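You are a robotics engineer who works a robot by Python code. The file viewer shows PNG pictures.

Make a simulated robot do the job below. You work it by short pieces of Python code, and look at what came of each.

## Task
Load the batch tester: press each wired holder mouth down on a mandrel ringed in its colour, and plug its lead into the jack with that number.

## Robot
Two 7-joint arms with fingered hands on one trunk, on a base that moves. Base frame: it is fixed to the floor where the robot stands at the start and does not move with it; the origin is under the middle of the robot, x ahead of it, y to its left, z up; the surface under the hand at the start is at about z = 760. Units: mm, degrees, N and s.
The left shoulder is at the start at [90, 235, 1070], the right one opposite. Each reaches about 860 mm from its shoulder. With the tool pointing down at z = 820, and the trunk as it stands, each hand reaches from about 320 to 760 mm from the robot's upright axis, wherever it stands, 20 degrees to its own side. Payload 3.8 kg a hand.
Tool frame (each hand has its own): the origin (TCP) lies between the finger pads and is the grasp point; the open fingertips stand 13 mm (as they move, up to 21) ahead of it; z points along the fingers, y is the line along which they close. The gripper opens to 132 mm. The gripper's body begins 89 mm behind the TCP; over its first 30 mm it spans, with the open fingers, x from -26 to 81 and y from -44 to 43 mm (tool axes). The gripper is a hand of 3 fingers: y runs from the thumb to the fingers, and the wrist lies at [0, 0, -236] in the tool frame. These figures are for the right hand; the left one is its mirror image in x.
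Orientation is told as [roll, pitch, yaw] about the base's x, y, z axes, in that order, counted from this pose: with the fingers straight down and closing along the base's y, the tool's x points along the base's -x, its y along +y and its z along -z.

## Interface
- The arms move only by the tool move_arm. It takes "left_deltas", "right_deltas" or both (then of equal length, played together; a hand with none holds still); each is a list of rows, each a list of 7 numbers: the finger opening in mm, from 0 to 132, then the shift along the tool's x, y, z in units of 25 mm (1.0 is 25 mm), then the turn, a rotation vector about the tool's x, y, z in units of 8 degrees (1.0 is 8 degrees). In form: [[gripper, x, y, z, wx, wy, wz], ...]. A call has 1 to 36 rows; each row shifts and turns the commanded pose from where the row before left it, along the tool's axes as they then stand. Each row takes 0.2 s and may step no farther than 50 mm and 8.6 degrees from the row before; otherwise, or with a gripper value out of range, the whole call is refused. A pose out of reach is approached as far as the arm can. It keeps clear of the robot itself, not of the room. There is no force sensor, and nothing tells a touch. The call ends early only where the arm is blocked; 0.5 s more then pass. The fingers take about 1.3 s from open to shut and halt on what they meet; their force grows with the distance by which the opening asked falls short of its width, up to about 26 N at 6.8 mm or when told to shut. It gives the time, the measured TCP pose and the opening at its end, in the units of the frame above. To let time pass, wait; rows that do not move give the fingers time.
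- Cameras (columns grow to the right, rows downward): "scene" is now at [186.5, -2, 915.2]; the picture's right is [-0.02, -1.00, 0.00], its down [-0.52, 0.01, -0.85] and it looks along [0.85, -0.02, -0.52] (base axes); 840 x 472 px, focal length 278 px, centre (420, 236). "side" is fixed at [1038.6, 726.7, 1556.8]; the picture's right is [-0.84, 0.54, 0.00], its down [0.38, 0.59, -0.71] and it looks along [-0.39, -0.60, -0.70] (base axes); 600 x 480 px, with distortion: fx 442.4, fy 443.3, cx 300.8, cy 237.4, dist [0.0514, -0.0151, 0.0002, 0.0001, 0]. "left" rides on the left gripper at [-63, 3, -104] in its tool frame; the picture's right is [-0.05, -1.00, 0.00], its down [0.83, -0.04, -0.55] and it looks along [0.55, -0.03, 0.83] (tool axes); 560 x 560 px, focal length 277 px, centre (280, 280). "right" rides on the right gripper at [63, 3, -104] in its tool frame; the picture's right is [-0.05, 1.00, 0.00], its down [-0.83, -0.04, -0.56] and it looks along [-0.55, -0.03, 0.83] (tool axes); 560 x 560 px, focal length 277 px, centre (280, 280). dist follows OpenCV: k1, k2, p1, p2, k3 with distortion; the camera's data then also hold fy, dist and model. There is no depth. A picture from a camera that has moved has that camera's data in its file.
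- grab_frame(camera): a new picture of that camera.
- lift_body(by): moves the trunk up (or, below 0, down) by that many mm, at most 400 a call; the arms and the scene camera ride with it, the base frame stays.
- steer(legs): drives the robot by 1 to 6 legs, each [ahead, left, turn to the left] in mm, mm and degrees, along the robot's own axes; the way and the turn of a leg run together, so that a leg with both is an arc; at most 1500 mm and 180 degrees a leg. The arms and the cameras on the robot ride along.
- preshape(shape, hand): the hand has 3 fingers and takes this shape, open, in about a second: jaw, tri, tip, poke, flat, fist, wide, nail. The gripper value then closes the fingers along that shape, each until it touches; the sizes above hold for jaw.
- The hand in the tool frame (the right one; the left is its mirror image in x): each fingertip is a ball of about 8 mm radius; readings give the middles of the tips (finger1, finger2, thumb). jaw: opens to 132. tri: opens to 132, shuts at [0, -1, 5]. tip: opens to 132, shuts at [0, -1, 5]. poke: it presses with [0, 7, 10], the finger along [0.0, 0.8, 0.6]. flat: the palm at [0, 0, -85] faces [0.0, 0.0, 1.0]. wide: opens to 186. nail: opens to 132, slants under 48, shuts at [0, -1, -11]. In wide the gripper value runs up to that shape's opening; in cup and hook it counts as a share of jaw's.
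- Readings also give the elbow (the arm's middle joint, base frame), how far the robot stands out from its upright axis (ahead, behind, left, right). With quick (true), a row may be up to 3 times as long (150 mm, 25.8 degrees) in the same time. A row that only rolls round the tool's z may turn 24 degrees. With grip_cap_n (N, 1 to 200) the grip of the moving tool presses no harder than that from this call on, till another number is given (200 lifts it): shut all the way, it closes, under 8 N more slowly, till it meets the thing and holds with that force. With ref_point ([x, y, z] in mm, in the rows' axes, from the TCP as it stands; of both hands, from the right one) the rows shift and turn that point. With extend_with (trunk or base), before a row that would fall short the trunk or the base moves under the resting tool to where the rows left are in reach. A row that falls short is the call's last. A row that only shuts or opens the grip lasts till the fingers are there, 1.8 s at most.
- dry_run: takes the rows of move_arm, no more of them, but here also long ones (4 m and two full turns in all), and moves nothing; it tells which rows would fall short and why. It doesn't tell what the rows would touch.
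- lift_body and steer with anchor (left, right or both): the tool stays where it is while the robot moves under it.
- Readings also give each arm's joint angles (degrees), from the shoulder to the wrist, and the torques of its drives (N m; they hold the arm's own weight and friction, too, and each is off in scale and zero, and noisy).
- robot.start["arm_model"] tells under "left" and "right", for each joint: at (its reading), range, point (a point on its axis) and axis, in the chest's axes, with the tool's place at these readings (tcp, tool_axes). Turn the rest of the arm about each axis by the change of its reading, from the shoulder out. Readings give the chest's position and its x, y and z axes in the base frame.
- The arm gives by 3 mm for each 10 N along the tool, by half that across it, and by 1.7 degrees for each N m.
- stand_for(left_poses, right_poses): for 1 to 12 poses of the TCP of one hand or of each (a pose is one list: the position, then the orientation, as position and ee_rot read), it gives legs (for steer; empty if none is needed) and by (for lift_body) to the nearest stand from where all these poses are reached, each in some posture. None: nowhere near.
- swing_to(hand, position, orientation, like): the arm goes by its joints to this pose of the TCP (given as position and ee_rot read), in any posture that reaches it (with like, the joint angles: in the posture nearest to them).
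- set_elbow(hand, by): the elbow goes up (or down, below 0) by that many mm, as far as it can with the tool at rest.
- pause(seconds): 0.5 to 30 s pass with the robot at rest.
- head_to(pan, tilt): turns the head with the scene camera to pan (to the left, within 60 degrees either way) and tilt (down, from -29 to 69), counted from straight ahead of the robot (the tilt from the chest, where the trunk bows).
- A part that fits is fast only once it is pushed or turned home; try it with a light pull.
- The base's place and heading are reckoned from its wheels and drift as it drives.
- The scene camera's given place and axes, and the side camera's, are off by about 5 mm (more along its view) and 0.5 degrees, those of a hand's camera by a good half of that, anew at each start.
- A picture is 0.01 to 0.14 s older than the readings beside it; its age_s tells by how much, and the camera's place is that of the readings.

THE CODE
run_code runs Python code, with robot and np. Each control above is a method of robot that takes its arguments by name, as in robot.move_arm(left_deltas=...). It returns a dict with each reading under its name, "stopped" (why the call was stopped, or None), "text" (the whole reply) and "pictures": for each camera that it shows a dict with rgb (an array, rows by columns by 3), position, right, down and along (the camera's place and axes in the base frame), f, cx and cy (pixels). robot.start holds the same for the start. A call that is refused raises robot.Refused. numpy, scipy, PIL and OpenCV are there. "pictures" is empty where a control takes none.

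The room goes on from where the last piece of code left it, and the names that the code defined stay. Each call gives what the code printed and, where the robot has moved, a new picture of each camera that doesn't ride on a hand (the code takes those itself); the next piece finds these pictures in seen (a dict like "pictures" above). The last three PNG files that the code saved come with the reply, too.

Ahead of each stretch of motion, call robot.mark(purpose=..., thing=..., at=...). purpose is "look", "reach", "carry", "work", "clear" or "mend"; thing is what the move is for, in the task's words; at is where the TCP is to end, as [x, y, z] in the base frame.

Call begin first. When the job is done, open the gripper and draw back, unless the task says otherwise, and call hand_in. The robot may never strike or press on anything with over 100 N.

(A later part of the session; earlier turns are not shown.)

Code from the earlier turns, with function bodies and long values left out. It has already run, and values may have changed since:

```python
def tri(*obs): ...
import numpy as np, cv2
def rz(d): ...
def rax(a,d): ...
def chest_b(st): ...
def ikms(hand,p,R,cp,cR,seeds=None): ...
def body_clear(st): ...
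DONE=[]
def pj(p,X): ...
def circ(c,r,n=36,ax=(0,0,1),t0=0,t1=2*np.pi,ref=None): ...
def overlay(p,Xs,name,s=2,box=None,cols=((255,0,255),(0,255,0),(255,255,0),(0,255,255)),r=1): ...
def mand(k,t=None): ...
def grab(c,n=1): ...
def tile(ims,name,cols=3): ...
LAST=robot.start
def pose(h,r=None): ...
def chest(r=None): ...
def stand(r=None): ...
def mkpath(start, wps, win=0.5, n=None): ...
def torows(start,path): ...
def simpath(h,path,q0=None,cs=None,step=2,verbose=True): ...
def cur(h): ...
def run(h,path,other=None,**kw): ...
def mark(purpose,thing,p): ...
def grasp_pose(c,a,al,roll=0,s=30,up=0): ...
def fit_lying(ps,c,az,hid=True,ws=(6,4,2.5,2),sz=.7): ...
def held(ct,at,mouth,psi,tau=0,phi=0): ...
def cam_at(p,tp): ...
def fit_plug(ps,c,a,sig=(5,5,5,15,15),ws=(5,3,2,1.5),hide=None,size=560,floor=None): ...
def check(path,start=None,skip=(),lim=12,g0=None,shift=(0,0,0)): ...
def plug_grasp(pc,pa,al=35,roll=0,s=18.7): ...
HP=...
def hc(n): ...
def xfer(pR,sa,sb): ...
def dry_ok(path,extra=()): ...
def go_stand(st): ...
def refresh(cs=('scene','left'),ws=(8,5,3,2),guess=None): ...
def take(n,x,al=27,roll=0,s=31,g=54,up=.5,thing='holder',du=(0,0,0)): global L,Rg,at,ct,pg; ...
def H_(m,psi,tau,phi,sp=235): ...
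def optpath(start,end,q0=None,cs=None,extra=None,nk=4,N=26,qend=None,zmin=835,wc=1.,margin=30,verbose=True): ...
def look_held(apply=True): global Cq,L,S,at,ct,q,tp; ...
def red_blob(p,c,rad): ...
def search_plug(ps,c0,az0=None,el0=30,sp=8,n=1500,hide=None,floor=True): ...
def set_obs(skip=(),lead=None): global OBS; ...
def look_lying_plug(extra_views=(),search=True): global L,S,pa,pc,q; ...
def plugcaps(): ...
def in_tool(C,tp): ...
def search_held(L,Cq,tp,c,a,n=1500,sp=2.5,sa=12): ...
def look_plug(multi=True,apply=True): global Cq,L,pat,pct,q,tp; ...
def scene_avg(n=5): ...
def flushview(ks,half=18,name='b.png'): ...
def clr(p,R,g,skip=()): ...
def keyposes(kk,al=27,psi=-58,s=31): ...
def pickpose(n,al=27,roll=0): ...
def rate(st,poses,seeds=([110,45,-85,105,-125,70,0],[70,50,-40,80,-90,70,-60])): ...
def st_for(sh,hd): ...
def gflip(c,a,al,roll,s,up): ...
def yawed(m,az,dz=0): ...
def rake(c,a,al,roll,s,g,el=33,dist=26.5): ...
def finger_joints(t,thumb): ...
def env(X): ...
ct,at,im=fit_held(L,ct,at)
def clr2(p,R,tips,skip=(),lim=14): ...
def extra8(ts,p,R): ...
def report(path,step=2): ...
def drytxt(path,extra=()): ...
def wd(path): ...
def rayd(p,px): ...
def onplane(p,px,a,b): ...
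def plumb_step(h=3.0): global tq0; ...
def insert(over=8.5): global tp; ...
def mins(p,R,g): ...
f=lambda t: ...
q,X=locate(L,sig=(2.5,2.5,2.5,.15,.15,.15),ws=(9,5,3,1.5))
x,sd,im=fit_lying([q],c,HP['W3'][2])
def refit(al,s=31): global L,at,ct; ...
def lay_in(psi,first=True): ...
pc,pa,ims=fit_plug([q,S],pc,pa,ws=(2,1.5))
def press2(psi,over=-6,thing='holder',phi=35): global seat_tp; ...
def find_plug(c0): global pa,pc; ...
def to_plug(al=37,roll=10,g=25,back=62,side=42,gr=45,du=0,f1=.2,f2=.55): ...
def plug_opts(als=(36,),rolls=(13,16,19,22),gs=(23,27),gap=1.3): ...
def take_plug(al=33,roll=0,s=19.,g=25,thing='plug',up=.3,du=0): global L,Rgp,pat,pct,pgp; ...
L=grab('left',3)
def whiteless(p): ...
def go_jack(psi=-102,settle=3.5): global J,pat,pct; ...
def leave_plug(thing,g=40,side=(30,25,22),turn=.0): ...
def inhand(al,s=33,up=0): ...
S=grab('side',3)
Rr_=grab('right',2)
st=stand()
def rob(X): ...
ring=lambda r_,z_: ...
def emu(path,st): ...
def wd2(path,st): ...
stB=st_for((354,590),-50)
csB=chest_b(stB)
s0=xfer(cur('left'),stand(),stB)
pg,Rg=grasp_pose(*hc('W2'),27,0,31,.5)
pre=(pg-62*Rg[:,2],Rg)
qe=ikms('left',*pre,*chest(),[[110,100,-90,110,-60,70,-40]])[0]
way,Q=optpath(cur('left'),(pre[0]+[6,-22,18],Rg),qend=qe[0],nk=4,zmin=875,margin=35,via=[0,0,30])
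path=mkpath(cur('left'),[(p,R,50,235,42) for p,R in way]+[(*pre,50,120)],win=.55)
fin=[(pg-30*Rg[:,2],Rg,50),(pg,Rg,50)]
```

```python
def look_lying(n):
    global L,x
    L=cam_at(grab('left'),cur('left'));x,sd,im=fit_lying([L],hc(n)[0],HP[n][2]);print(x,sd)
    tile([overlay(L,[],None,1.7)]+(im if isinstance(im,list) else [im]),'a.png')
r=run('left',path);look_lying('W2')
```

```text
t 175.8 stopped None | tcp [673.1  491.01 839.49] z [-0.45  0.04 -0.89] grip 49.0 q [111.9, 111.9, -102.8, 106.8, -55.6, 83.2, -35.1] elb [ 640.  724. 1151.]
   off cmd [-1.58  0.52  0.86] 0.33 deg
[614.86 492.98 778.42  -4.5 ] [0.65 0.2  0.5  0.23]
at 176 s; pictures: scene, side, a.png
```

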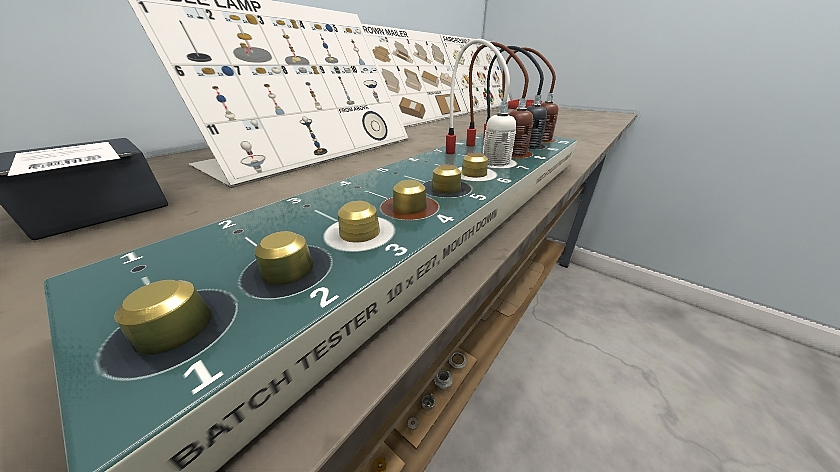

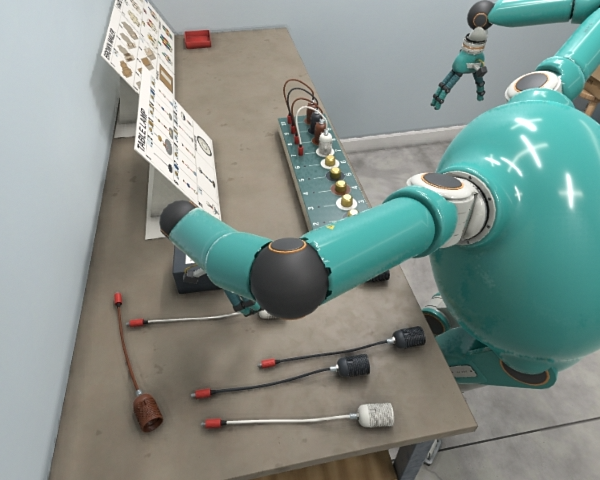

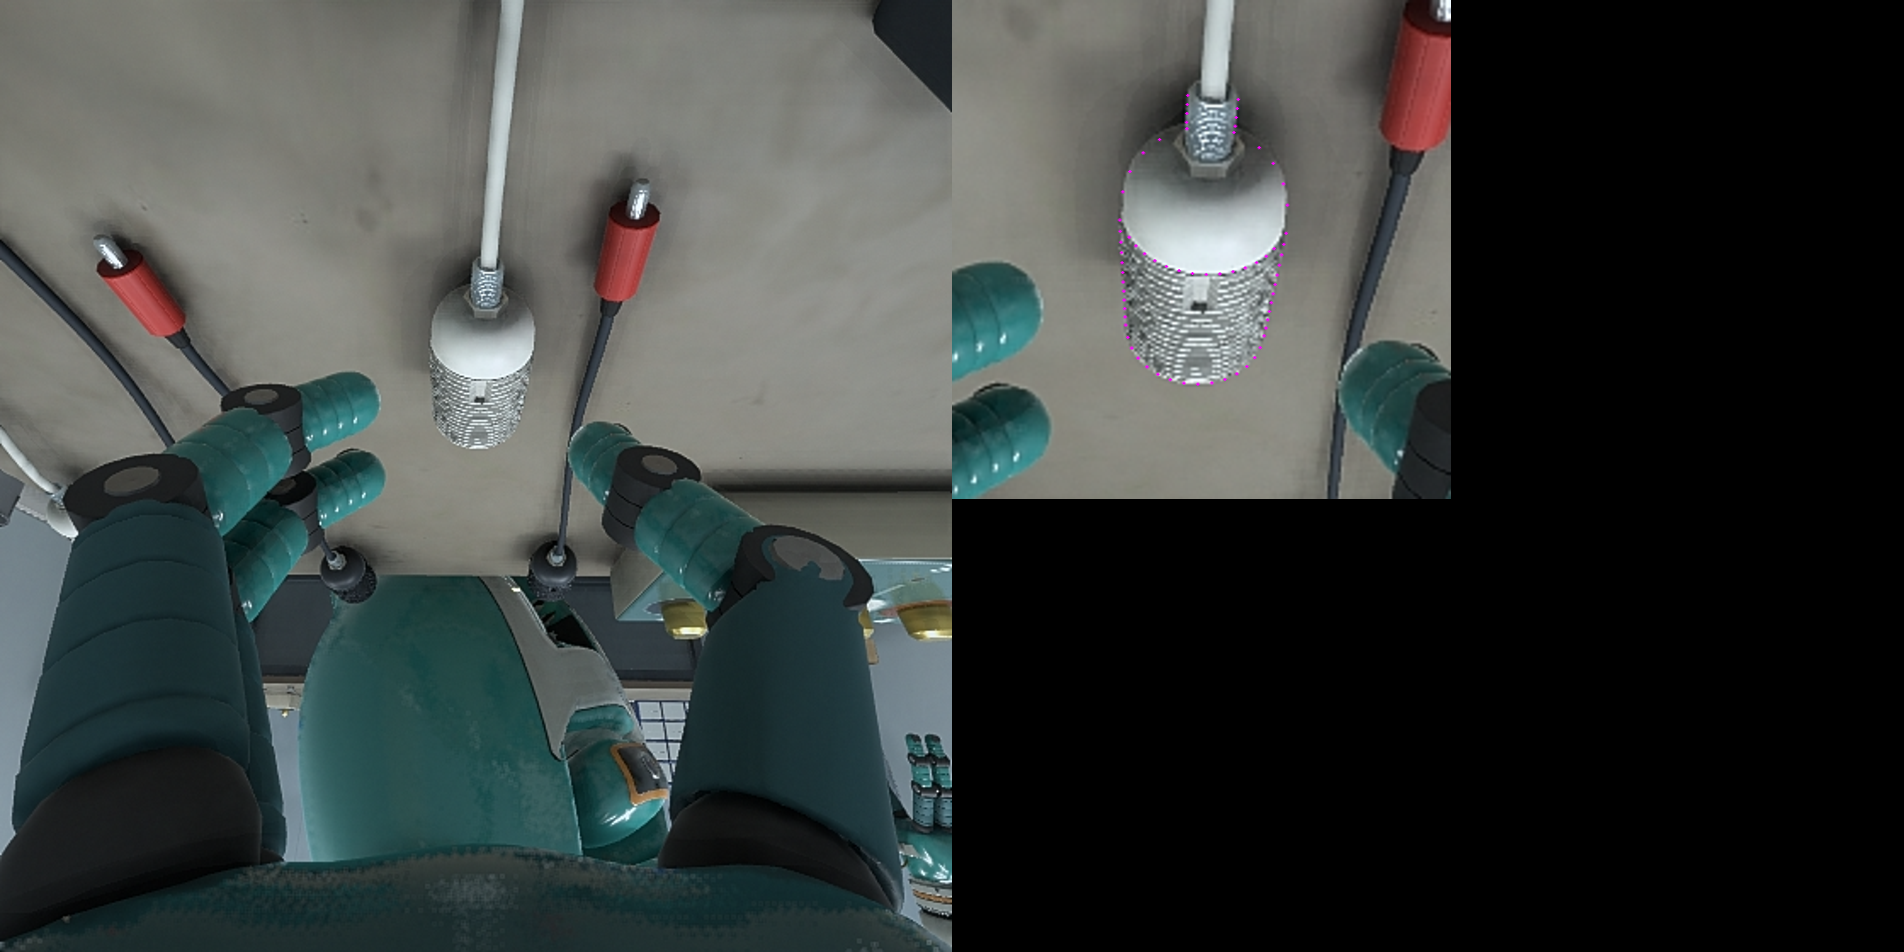

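```python
im=take('W2',x,27,0,31.5,48,up=.3,thing='white holder for mandrel 6');tile([overlay(L,[],None,1.15),im],'a.png')
k=6;M=mand(k);set_obs()
def settle(d=3.):
    global ct,at
    piv=ct+30*at;at=rax([0,1,0],-d)@at;ct=piv-30*at
def landing(psi):
    return [(*H_(M+[30,28,50],psi+12,16,38,150),30),(*H_(M+[19,21,32],psi+8,14,39,80),22),(*H_(M+[4,5,27.5],psi+2,10,35,55),22)]
up=(pg+[8,0,42],Rg)
w=[H_([655,490,915],-4,84,-4),H_([655,465,1015],-2,70,0),H_([625,385,1062],0,62,10),H_([565,255,1040],-5,55,20),H_([505,135,990],-18,42,24),H_([468,88,925],-34,26,31,200)]
path=mkpath(cur('left'),[(*up,0,120)]+w+landing(-58),win=.55);print(len(path),wd(path),drytxt(path,[(*held(ct,at,M-[0,0,6],-58),0)]));report(path,2);simpath('left',path,step=3);check(path,lim=25,g0=32)
```

```text
hand clearance {'table': (5.3, 5, [-12, 32, 5])}
8 rows: every row is in reach
t 178.4 stopped None | tcp [648.26 490.21 782.99] z [-0.46  0.03 -0.89] grip 31.9 q [105.8, 109.4, -106.0, 111.1, -57.7, 71.7, -34.1] elb [ 646.  714. 1144.]
   off cmd [-0.14 -0.13 -0.06] 0.43 deg
[[-12.4, 23.9, 5.0], [12.0, 24.1, 5.5], [-0.1, -24.0, 4.0]]
held change [ 0.46  0.94  0.33  2.1  -0.36] sd [0.49 0.07 0.54 0.33 0.15] -> [27.87  0.74 20.57] [-0.87  0.01 -0.49] alpha 29.1 mid [1.66 0.94 5.98]
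27 [415, 418, 433, 432, 425, 404, 380, 367, 359, 346, 344, 350, 359, 363] every row is in reach
0 [649. 490. 786.] tau 88 az -4 plug [803. 480. 549.] box 79
2 [657. 490. 824.] tau 88 az -4 plug [812. 480. 588.] box 79
4 [681. 487. 904.] tau 84 az -4 plug [839. 477. 672.] box 76
6 [686. 471. 993.] tau 75 az -1 plug [854. 468. 772.] box 68
8 [ 667.  423. 1059.] tau 65 az 5 plug [842. 439. 850.] box 41
10 [ 631.  346. 1075.] tau 59 az 13 plug [803. 386. 875.] box 38
12 [ 589.  266. 1061.] tau 54 az 19 plug [757. 323. 868.] box 31
14 [ 547.  189. 1035.] tau 47 az 22 plug [712. 253. 852.] box 31
16 [ 510.  132. 1001.] tau 37 az 25 plug [670. 203. 831.] box 82
18 [480. 102. 960.] tau 27 az 29 plug [626. 180. 805.] board 110
20 [453.  85. 915.] tau 19 az 34 plug [585. 170. 769.] tester 71
22 [432.  73. 881.] tau 14 az 38 plug [553. 163. 742.] tester 39
24 [417.  59. 872.] tau 11 az 36 plug [539. 143. 737.] tester 25
26 [412.  53. 871.] tau 10 az 35 plug [535. 134. 737.] tester 21
2 [657. 490. 824.] [ 109.  113. -102.  111.  -57.   79.  -33.] e0.0 ('box', 'cam', 78) [ 638.  727. 1151.]
5 [687. 481. 948.] [120. 116. -88. 108. -56.  98. -25.] e0.0 ('box', 'cam', 184) [ 625.  742. 1161.]
8 [ 667.  423. 1059.] [133. 111. -75. 112. -59. 105.  -1.] e0.0 ('trunk', 'upper', 196) [ 637.  717. 1174.]
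11 [ 610.  306. 1069.] [137.  96. -73. 121. -68.  93.  25.] e0.0 ('trunk', 'upper', 195) [ 660.  642. 1198.]
14 [ 547.  189. 1035.] [136.  74. -76. 127. -91.  87.  45.] e0.0 ('trunk', 'fore', 172) [ 662.  518. 1213.]
17 [495. 116. 981.] [ 134.   54.  -85.  130. -118.   91.   54.] e0.0 ('trunk', 'fore', 108) [ 630.  408. 1198.]
20 [453.  85. 915.] [ 131.   38.  -98.  130. -140.   95.   55.] e0.0 ('trunk', 'fore', 67) [ 590.  337. 1162.]
23 [424.  66. 874.] [ 129.   31. -106.  126. -149.   93.   52.] e0.0 ('trunk', 'fore', 59) [ 563.  308. 1143.]
26 [412.  53. 871.] [ 131.   29. -108.  124. -150.   89.   50.] e0.0 ('mand', 'hand', 59) [ 552.  302. 1151.]
hand clearance {'table': (6.3, 0, [-12, 24, 5]), 'm5': (24.7, 26, [21, 31, -17]), 'm6': (24.5, 26, [12, 24, 5])}
at 178 s; pictures: scene, side, a.png
```

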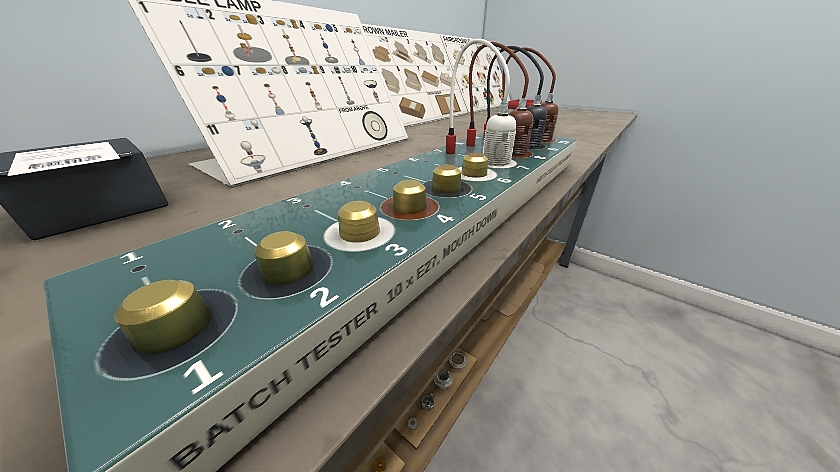

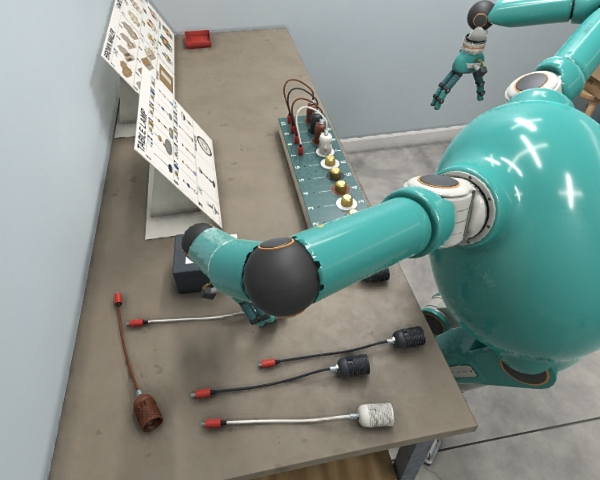

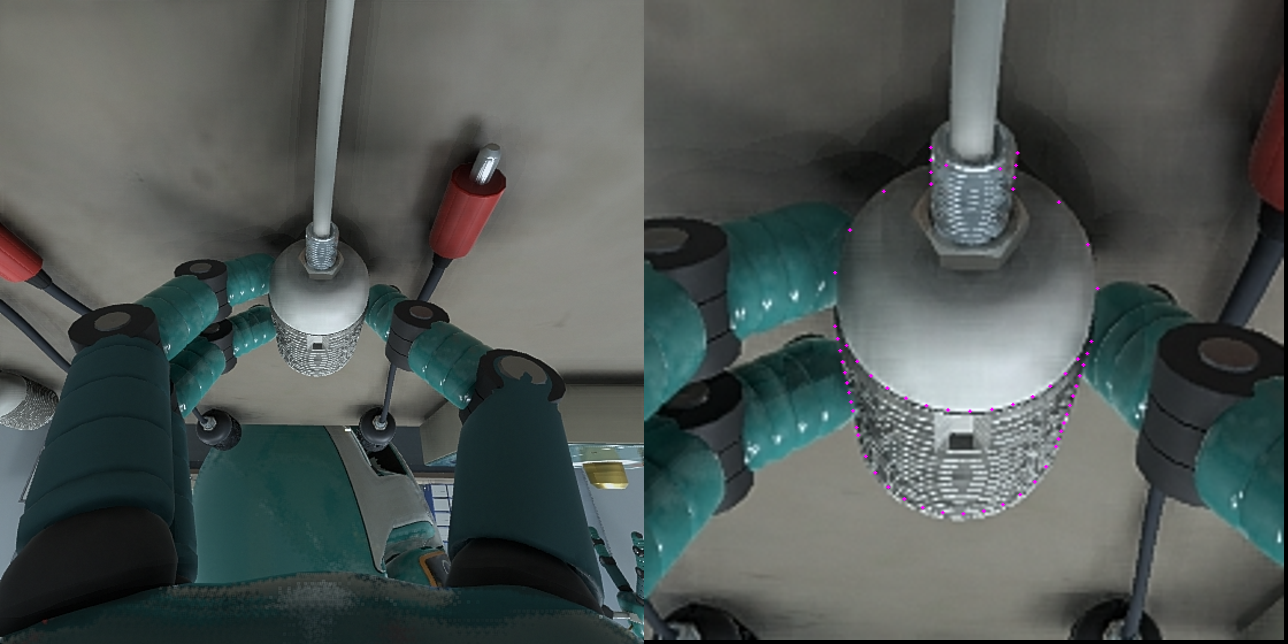

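```python
settle(1.5)
w=[H_([655,490,915],-4,84,-4),H_([655,465,1015],-2,70,0),H_([625,385,1062],0,62,10),H_([565,255,1040],-5,55,20),H_([505,135,990],-18,42,24),H_([468,88,925],-34,26,31,200)]
path=mkpath(cur('left'),[(*up,0,120)]+w+landing(-58),win=.55);dry_ok(path,[(*held(ct,at,M-[0,0,6],-58),0)])
mark('carry','white holder to mandrel 6',path[-1][0]);r=run('left',path);print(r['left_fingertips'])
look_held();tq0=np.array(LAST['left_joint torques'])
```

```text
27 rows: every row is in reach
t 184.1 stopped None | tcp [412.84  52.85 872.99] z [ 0.41 -0.76 -0.5 ] grip 31.2 q [131.3, 30.3, -105.8, 124.4, -148.3, 88.3, 47.1] elb [ 559.  304. 1147.]
   off cmd [ 0.52 -0.53  2.  ] 0.22 deg
[[-12.4, 23.9, 5.0], [12.0, 24.1, 5.5], [-0.8, -23.7, 4.6]]
held change [ 0.06  0.14  1.09  0.65 -1.21] sd [0.55 0.09 0.61 0.33 0.19] -> [27.36  0.24 22.62] [-0.85  0.03 -0.52] alpha 31.2 mid [1.72 1.07 7.07]
locate n 152 true-cmd [ 2.72  1.03  0.7  -0.13 -0.06 -0.  ] pic-cmd [ 1.51  1.48 -0.15] sd [0.38 0.37 0.2 ]
mouth-M [ 6.96  4.59 27.72] axis [0.15 0.12 0.98]
at 184 s; pictures: scene, side, a.png, b.png
```

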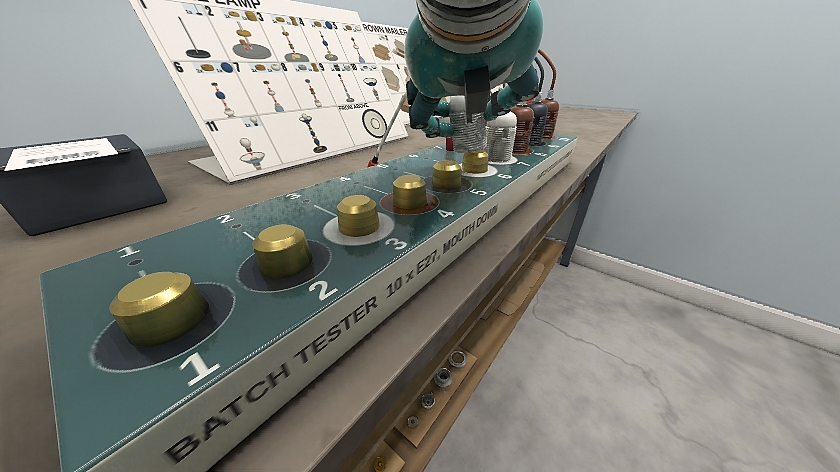

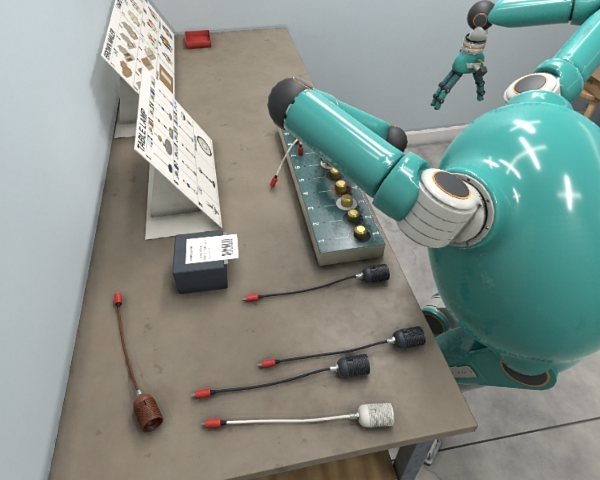

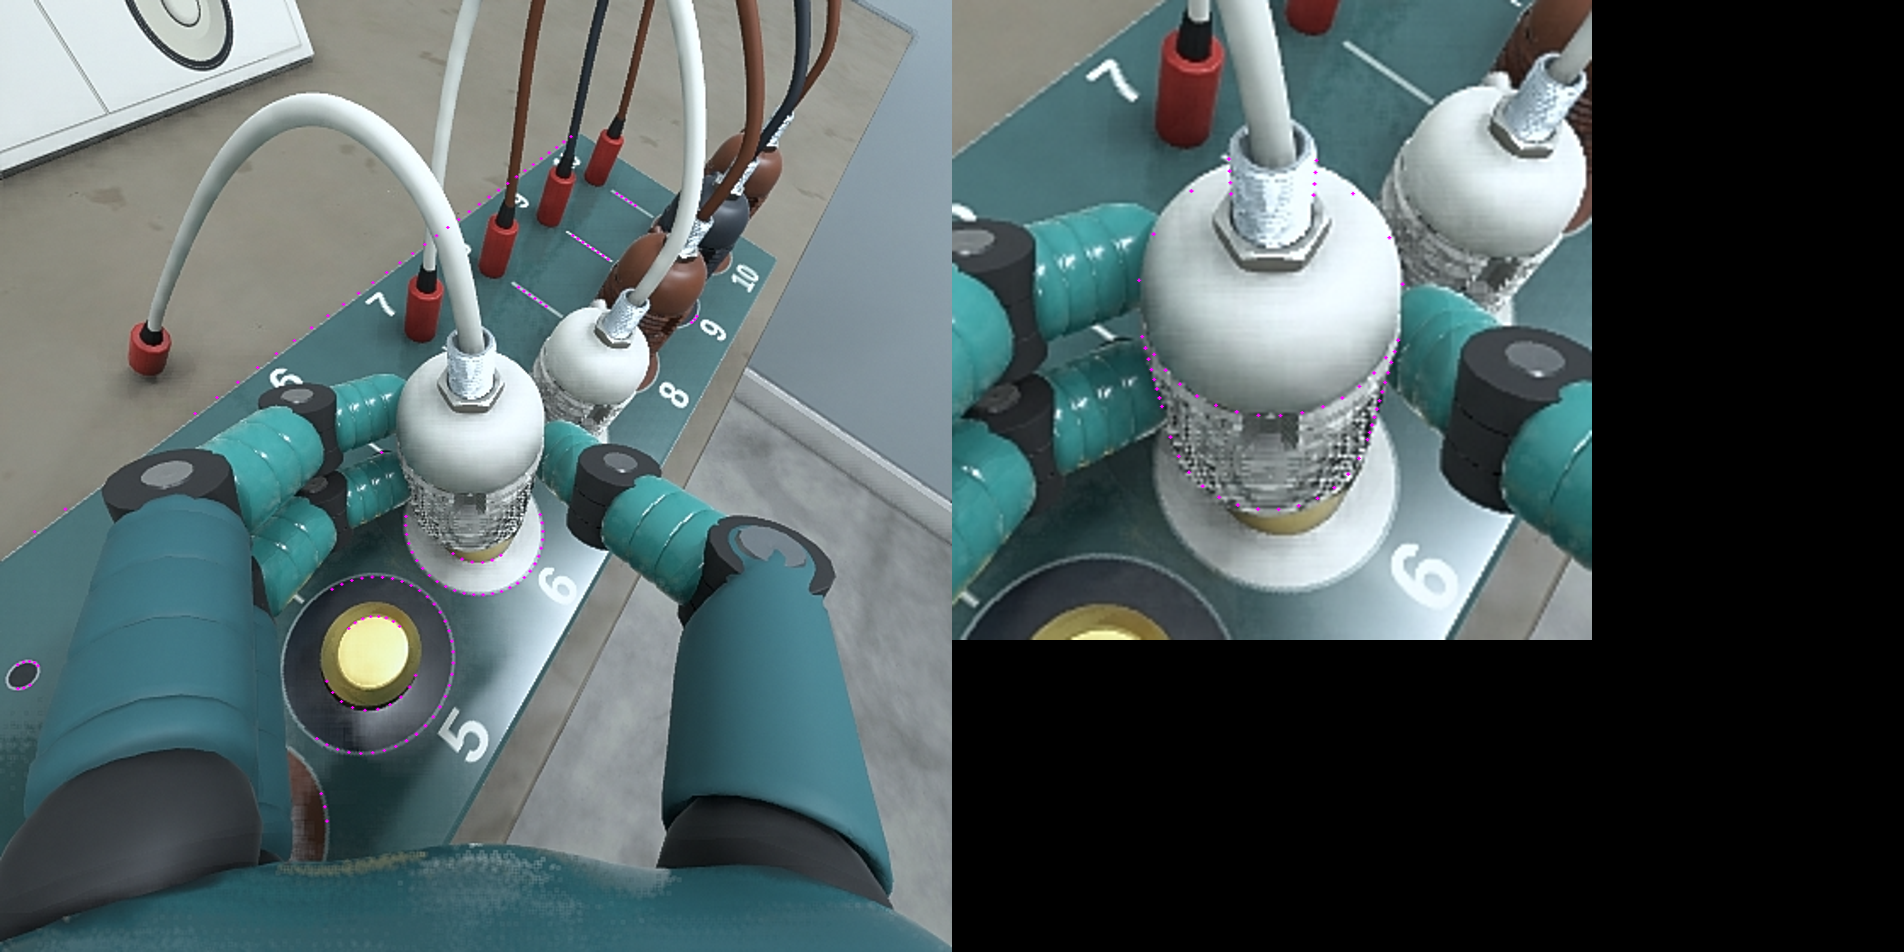

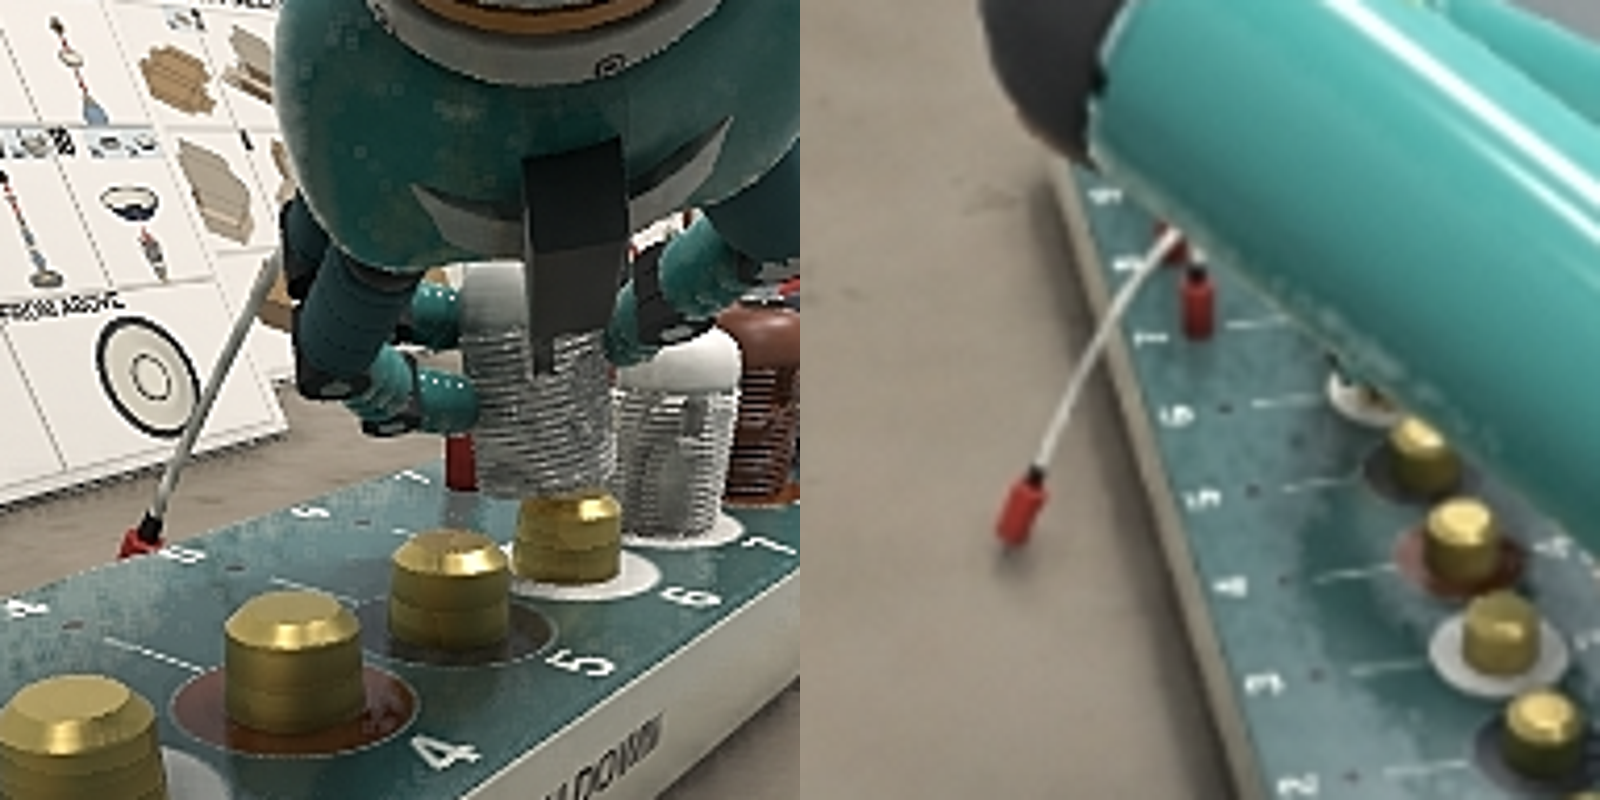

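```python
def standing_plug(c0):
    global pc,pa,S
    S=grab('side',4);pc,pa=search_plug([q,S],np.array(c0,float),-150,62,10,1500,floor=False);pc,pa,ims=fit_plug([q,S],pc,pa,ws=(2,1.5));tile(ims,'a.png');print('boot',pc+35*pa-M)
standing_plug(tri((q,150/1.7,352/1.7),(S,*pj(S,np.array([572.,58,781]))))[0] if False else [572,56,780])
```

```text
[(np.float64(44.8), [575.0, 58.0, 780.0, -160.0, 63.0]), (np.float64(44.8), [575.0, 58.0, 780.0, -160.0, 63.0]), (np.float64(44.8), [575.0, 58.0, 781.0, -161.0, 63.0])]
plug mid [573.28  58.65 781.56] axis [-0.42 -0.14  0.89] az -162 el 63 tip [582.37  61.61 762.41] sd [0.45 0.2  0.53 0.76 0.9 ]
boot [157.34  13.7   -8.15]
at 184 s; pictures: a.png
```

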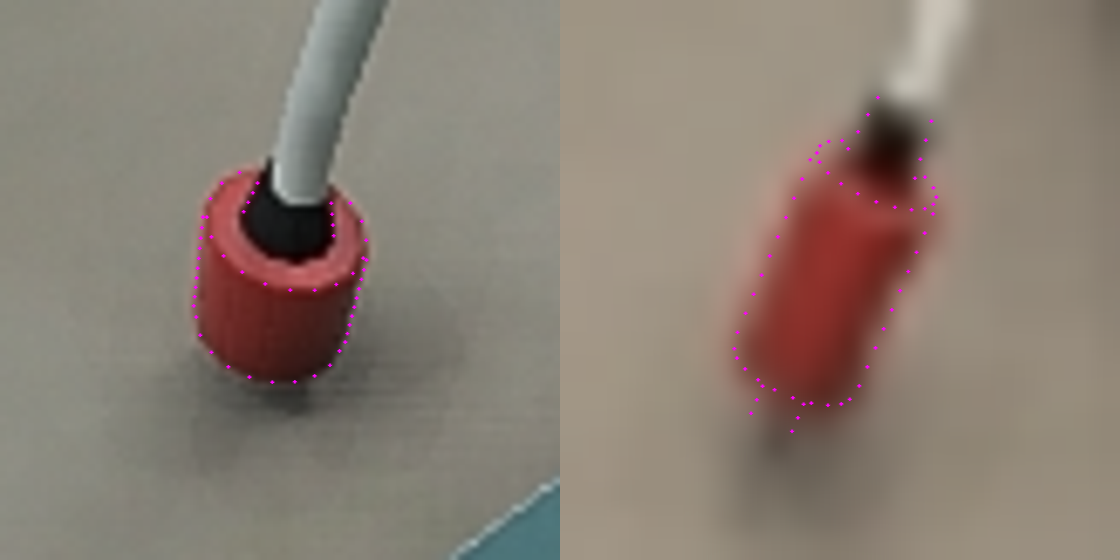

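```python
press2(-58,-7,'white holder onto mandrel 6')
```

```text
10 rows: every row is in reach
t 186.2 stopped None | tcp [401.48  44.45 845.89] z [ 0.46 -0.73 -0.51] grip 31.2 q [131.5, 23.1, -108.4, 118.1, -145.0, 89.2, 39.2] elb [ 527.  282. 1136.]
   off cmd [-1.42 -1.24  8.38] 0.90 deg
force [ 0.97  3.29 19.14] [[-12.4, 23.9, 5.0], [12.0, 24.1, 5.5], [-0.8, -23.7, 4.6]]
held change [-0.79  0.15 -0.49  0.99 -0.04] sd [0.52 0.08 0.58 0.29 0.2 ] -> [26.29  0.36 22.57] [-0.85  0.03 -0.53] alpha 32.2 mid [0.92 1.22 6.58]
locate n 152 true-cmd [ 0.53 -0.22  0.41 -0.55  0.04  0.22] pic-cmd [ 0.15 -1.07 -0.5 ] sd [0.28 0.35 0.15]
mouth-M [ 0.87 -0.92  2.39] axis [-0.01  0.02  1.  ]
seat 6 [0.55 0.21 2.25] [0.13 0.2  0.68]
at 186 s; pictures: scene, side, a.png, b.png, c.png
```

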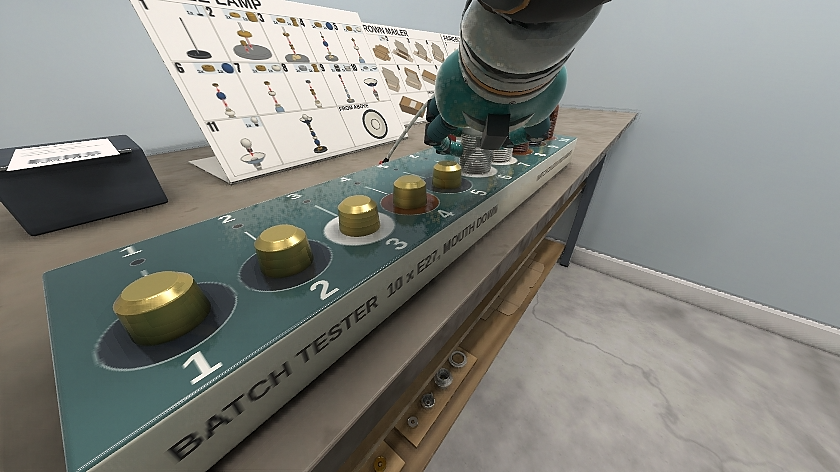

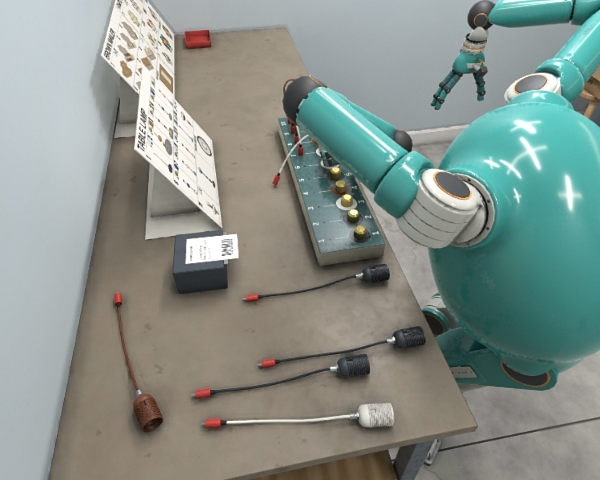

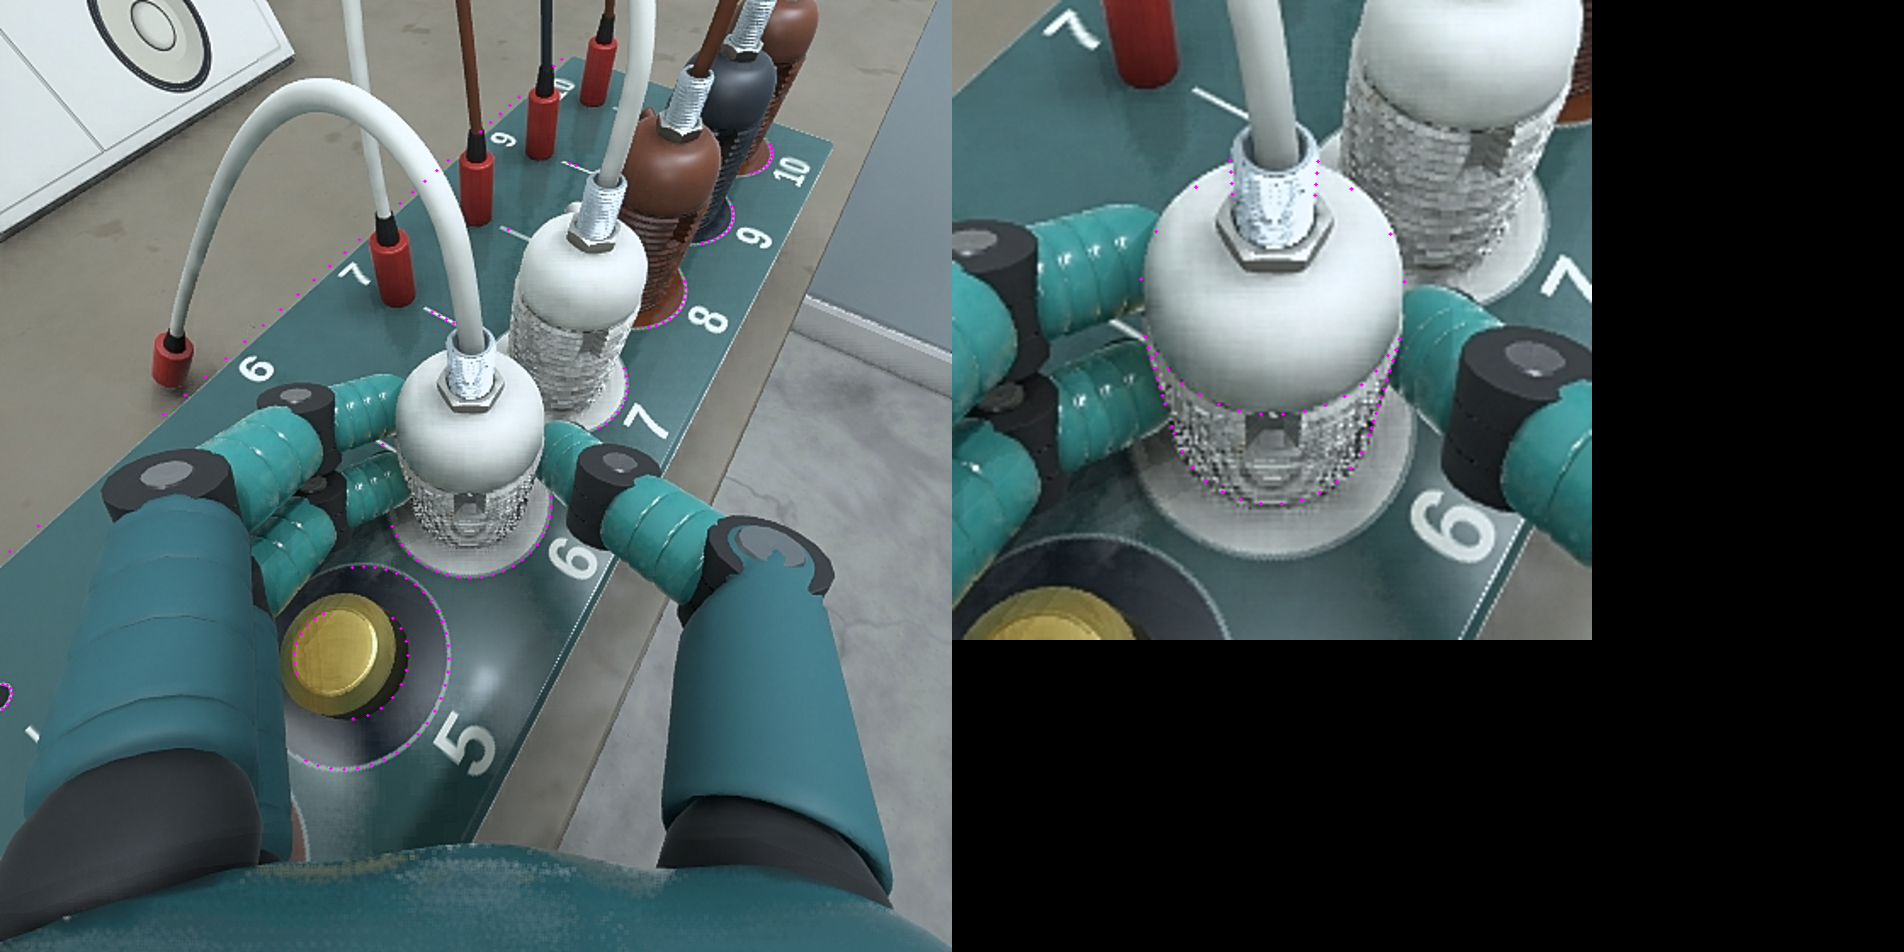

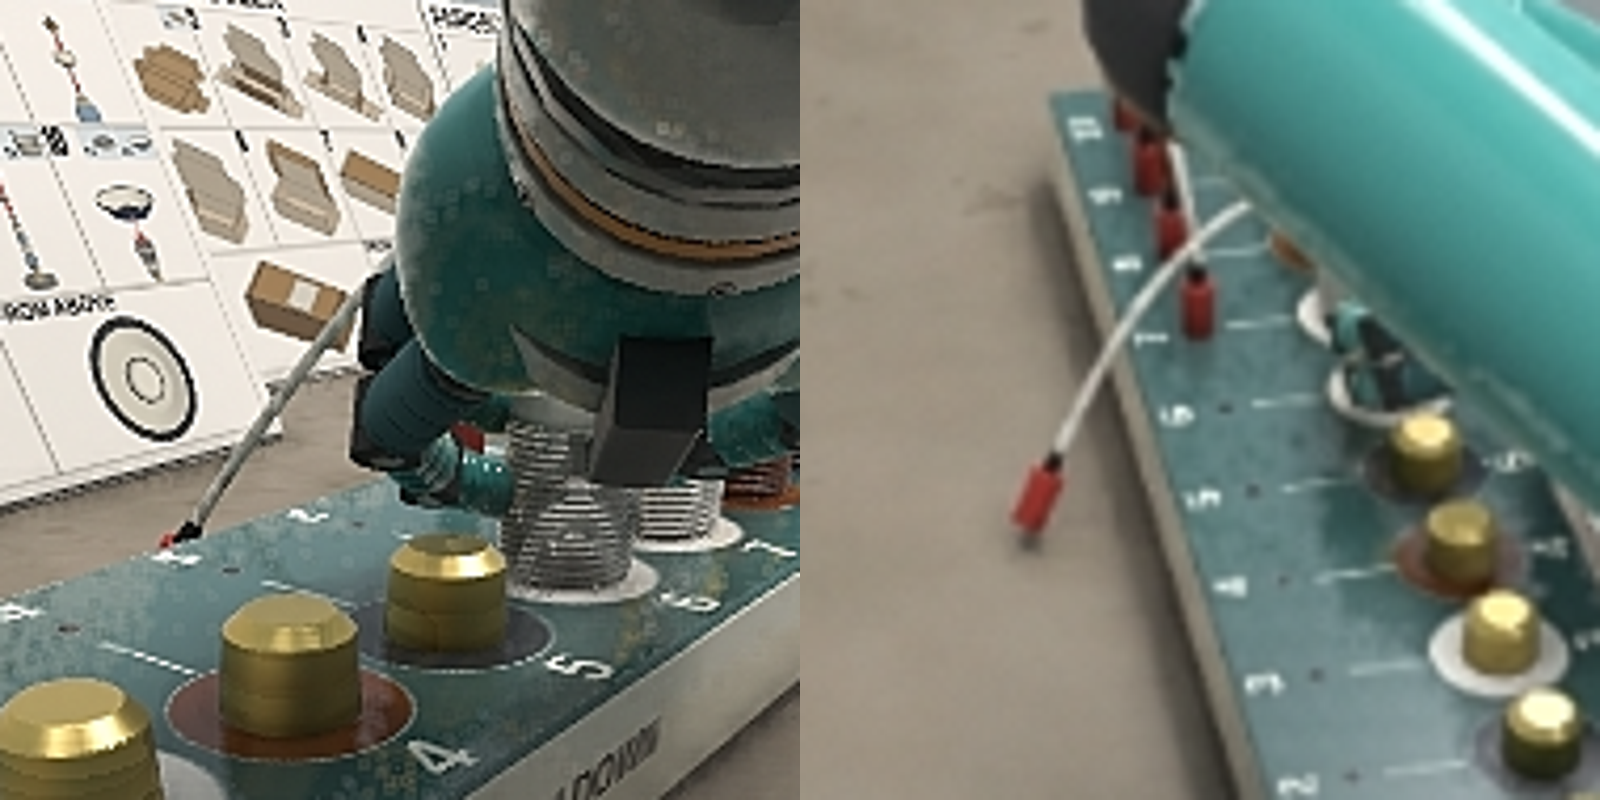

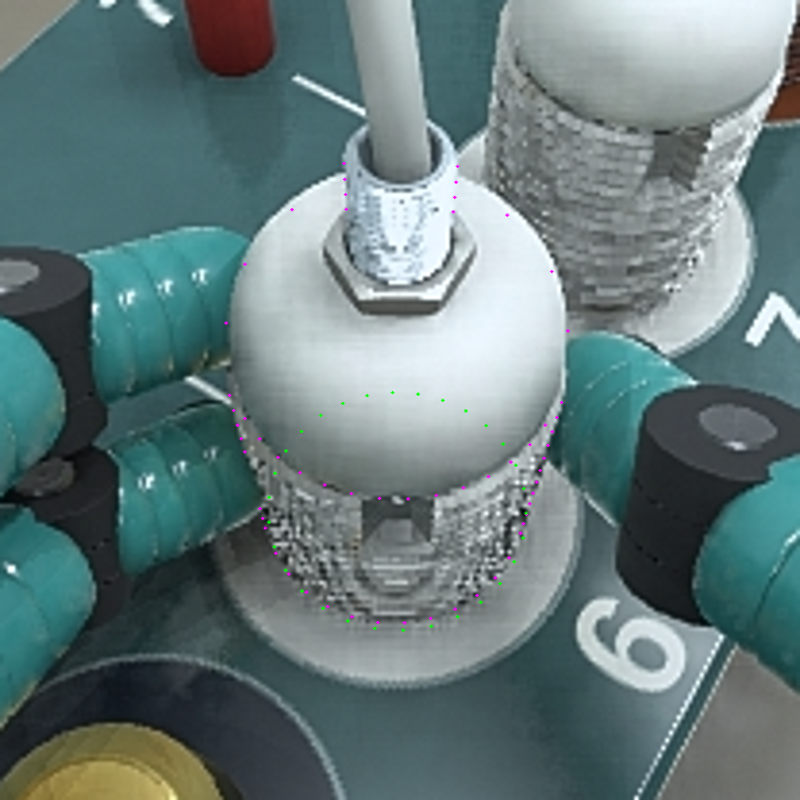

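```python
DONE.append(6);q_seat=q;S=grab('side',4)
pc,pa=search_plug([q,S],np.array([564.,52,778]),-140,50,8,1500);pc,pa,ims=fit_plug([q,S],pc,pa,ws=(2,1.5));tile(ims,'a.png');print('boot',pc+35*pa-M)
set_obs(lead=(k,pc+35*pa))
for al in (36,42):
  for roll in (0,10,20,35,50):
    p,R=plug_grasp(pc,pa,al,roll,18.4);print(al,roll,'z',np.round(R[:,2],2),'y',np.round(R[:,1],2),clr(p,R,23))
```

```text
[(np.float64(41.5), [565.0, 49.0, 778.0, -147.0, 56.0]), (np.float64(41.5), [565.0, 49.0, 778.0, -147.0, 56.0]), (np.float64(41.5), [565.0, 49.0, 778.0, -147.0, 56.0])]
plug mid [564.22  48.7  778.96] axis [-0.49 -0.27  0.83] az -151 el 56 tip [574.71  54.48 761.22] sd [0.48 0.2  0.48 0.86 1.05]
boot [146.84   0.85 -12.21]
36 0 z [-0.3  -0.16 -0.94] y [ 0.48 -0.88 -0.  ] {'table': (11.2, [12, 20, 5]), 'lead': (11.5, [-12, 20, 5])}
36 10 z [-0.36 -0.04 -0.93] y [ 0.35 -0.93 -0.1 ] {'table': (9.3, [12, 20, 5]), 'lead': (11.5, [-12, 20, 5])}
36 20 z [-0.4   0.1  -0.91] y [ 0.21 -0.96 -0.19] {'table': (7.2, [12, 20, 5]), 'lead': (11.5, [-12, 20, 5])}
36 35 z [-0.42  0.3  -0.86] y [-0.02 -0.95 -0.32] {'table': (4.2, [12, 20, 5]), 'lead': (11.5, [-12, 20, 5])}
36 50 z [-0.39  0.49 -0.78] y [-0.25 -0.87 -0.43] {'table': (1.4, [12, 20, 5]), 'lead': (11.5, [-12, 20, 5])}
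42 0 z [-0.21 -0.12 -0.97] y [ 0.48 -0.88  0.  ] {'table': (12.4, [12, 20, 5]), 'lead': (12.1, [-12, 20, 5])}
42 10 z [-0.27  0.   -0.96] y [ 0.35 -0.93 -0.1 ] {'table': (10.4, [12, 20, 5]), 'lead': (12.1, [-12, 20, 5])}
42 20 z [-0.3   0.12 -0.95] y [ 0.21 -0.96 -0.19] {'table': (8.4, [12, 20, 5]), 'lead': (12.1, [-12, 20, 5])}
42 35 z [-0.32  0.31 -0.9 ] y [-0.02 -0.95 -0.32] {'table': (5.3, [12, 20, 5]), 'lead': (12.1, [-12, 20, 5])}
42 50 z [-0.29  0.49 -0.82] y [-0.25 -0.87 -0.43] {'table': (2.4, [12, 20, 5]), 'lead': (12.1, [-12, 20, 5])}
at 186 s; pictures: a.png
```

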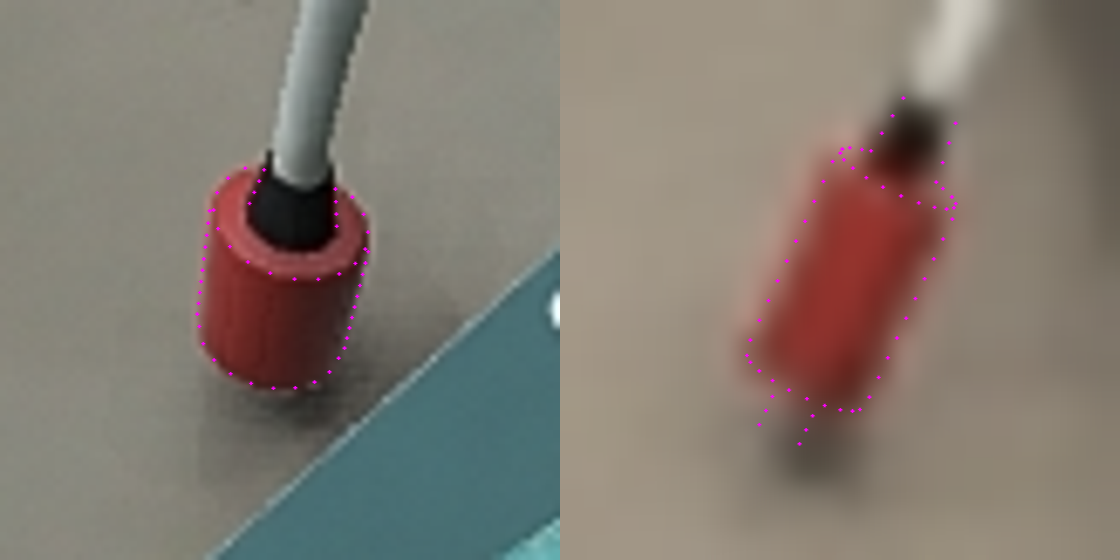

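```python
for al in (37,):
  for roll in (-12,-22,-32,-42):
    p,R=plug_grasp(pc,pa,al,roll,18.4);print(al,roll,'z',np.round(R[:,2],2),'y',np.round(R[:,1],2),clr(p,R,24))
path1,whole,pgp,Rgp=to_plug(37,-20,25,side=48,f1=.15,f2=.5);print(wd(whole),drytxt(path1+whole,[(pgp-30*Rgp[:,2],Rgp,25),(pgp,Rgp,25)]));simpath('left',whole)
```

```text
37 -12 z [-0.19 -0.3  -0.94] y [ 0.62 -0.77  0.12] {'table': (13.7, [0, -21, 4]), 'lead': (12.0, [-12, 20, 5])}
37 -22 z [-0.1  -0.4  -0.91] y [ 0.72 -0.66  0.21] {'table': (11.8, [0, -21, 4]), 'tester': (4.0, [-11, -56, -35]), 'lead': (12.0, [-12, 20, 5])}
37 -32 z [ 0.01 -0.48 -0.88] y [ 0.79 -0.53  0.3 ] {'table': (9.9, [0, -21, 4]), 'tester': (-3.9, [-11, -56, -35]), 'lead': (12.0, [-12, 20, 5])}
37 -42 z [ 0.12 -0.54 -0.83] y [ 0.84 -0.38  0.37] {'table': (8.3, [0, -21, 4]), 'tester': (-11.9, [0, -51, -45]), 'lead': (12.0, [-12, 20, 5])}
hand clearance {'m5': (12.0, 0, [21, 35, -19]), 'm6': (2.8, 0, [-12, 31, 5])}
[385, 352, 317, 327, 362, 412, 465, 488] every row is in reach
1 [401.  52. 860.] [ 134.   26. -107.  121. -143.   88.   37.] e0.0 ('mand', 'hand', 61) [ 535.  292. 1153.]
3 [411.  90. 890.] [ 140.   37. -108.  133. -141.   80.   29.] e0.0 ('trunk', 'fore', 53) [ 568.  335. 1198.]
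5 [443. 102. 900.] [ 145.   50. -114.  135. -140.   61.    9.] e0.0 ('trunk', 'fore', 93) [ 606.  399. 1230.]
7 [480. 108. 901.] [ 152.   58. -124.  131. -130.   39.  -16.] e0.0 ('mand', 'hand', 126) [ 617.  449. 1255.]
9 [522. 112. 886.] [ 153.   61. -131.  121. -102.   25.  -61.] e0.1 ('tester', 'hand', 135) [ 624.  467. 1256.]
11 [559. 108. 870.] [ 141.   65. -119.  109.  -76.   36. -106.] e0.0 ('tester', 'hand', 134) [ 651.  472. 1211.]
13 [569.  76. 847.] [ 135.   59. -114.   97.  -69.   40. -119.] e0.0 ('tester', 'hand', 120) [ 648.  435. 1185.]
14 [569.  72. 845.] [ 134.   58. -114.   96.  -68.   41. -120.] e0.0 ('tester', 'hand', 119) [ 647.  431. 1182.]
at 186 s; pictures: scene, side
```

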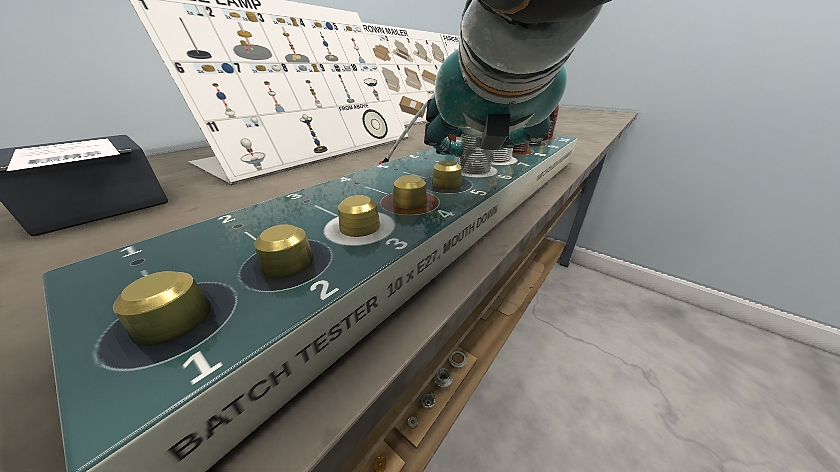

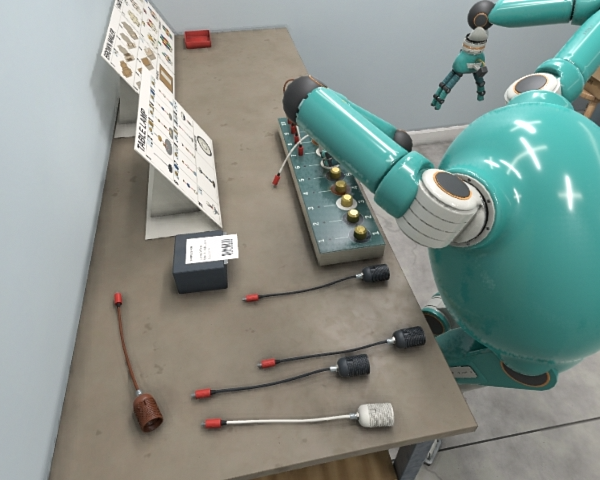

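```python
path1,whole,pgp,Rgp=to_plug(37,-14,25,side=48,f1=.15,f2=.5);dry_ok(path1+whole,[(pgp-30*Rgp[:,2],Rgp,25),(pgp,Rgp,25)])
mark('clear','white holder on mandrel 6',path1[-1][0]);run('left',path1)
mark('reach','plug of holder 6',pgp);r=run('left',whole);look_lying_plug([q_seat,S])
```

```text
hand clearance {'m5': (12.0, 0, [21, 35, -19]), 'm6': (2.8, 0, [-12, 31, 5])}
19 rows: every row is in reach
t 187.8 stopped None | tcp [399.21  44.23 844.99] z [ 0.45 -0.72 -0.52] grip 44.9 q [131.7, 23.5, -107.8, 118.2, -144.1, 88.5, 38.7] elb [ 529.  282. 1140.]
   off cmd [-3.69 -1.46 -0.92] 0.29 deg
t 191.5 stopped None | tcp [567.68  66.89 845.89] z [-0.18 -0.31 -0.93] grip 24.4 q [131.5, 56.0, -109.8, 89.1, -60.7, 47.6, -132.3] elb [ 648.  421. 1170.]
   off cmd [-5.45 -1.44  0.18] 0.40 deg
locate n 75 true-cmd [-0.56 -0.74  1.39  0.09  0.03  0.19] pic-cmd [-0.58 -0.7   1.25] sd [0.37 0.43 0.33]
[(np.float64(71.2), [566.0, 48.0, 777.0, -149.0, 55.0]), (np.float64(71.2), [566.0, 48.0, 777.0, -149.0, 55.0]), (np.float64(71.2), [566.0, 48.0, 777.0, -149.0, 55.0])]
plug mid [565.89  48.44 777.29] axis [-0.48 -0.28  0.83] az -150 el 56 tip [576.27  54.36 759.54] sd [0.17 0.1  0.28 0.55 0.52]
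at 191 s; pictures: scene, side, a.png
```

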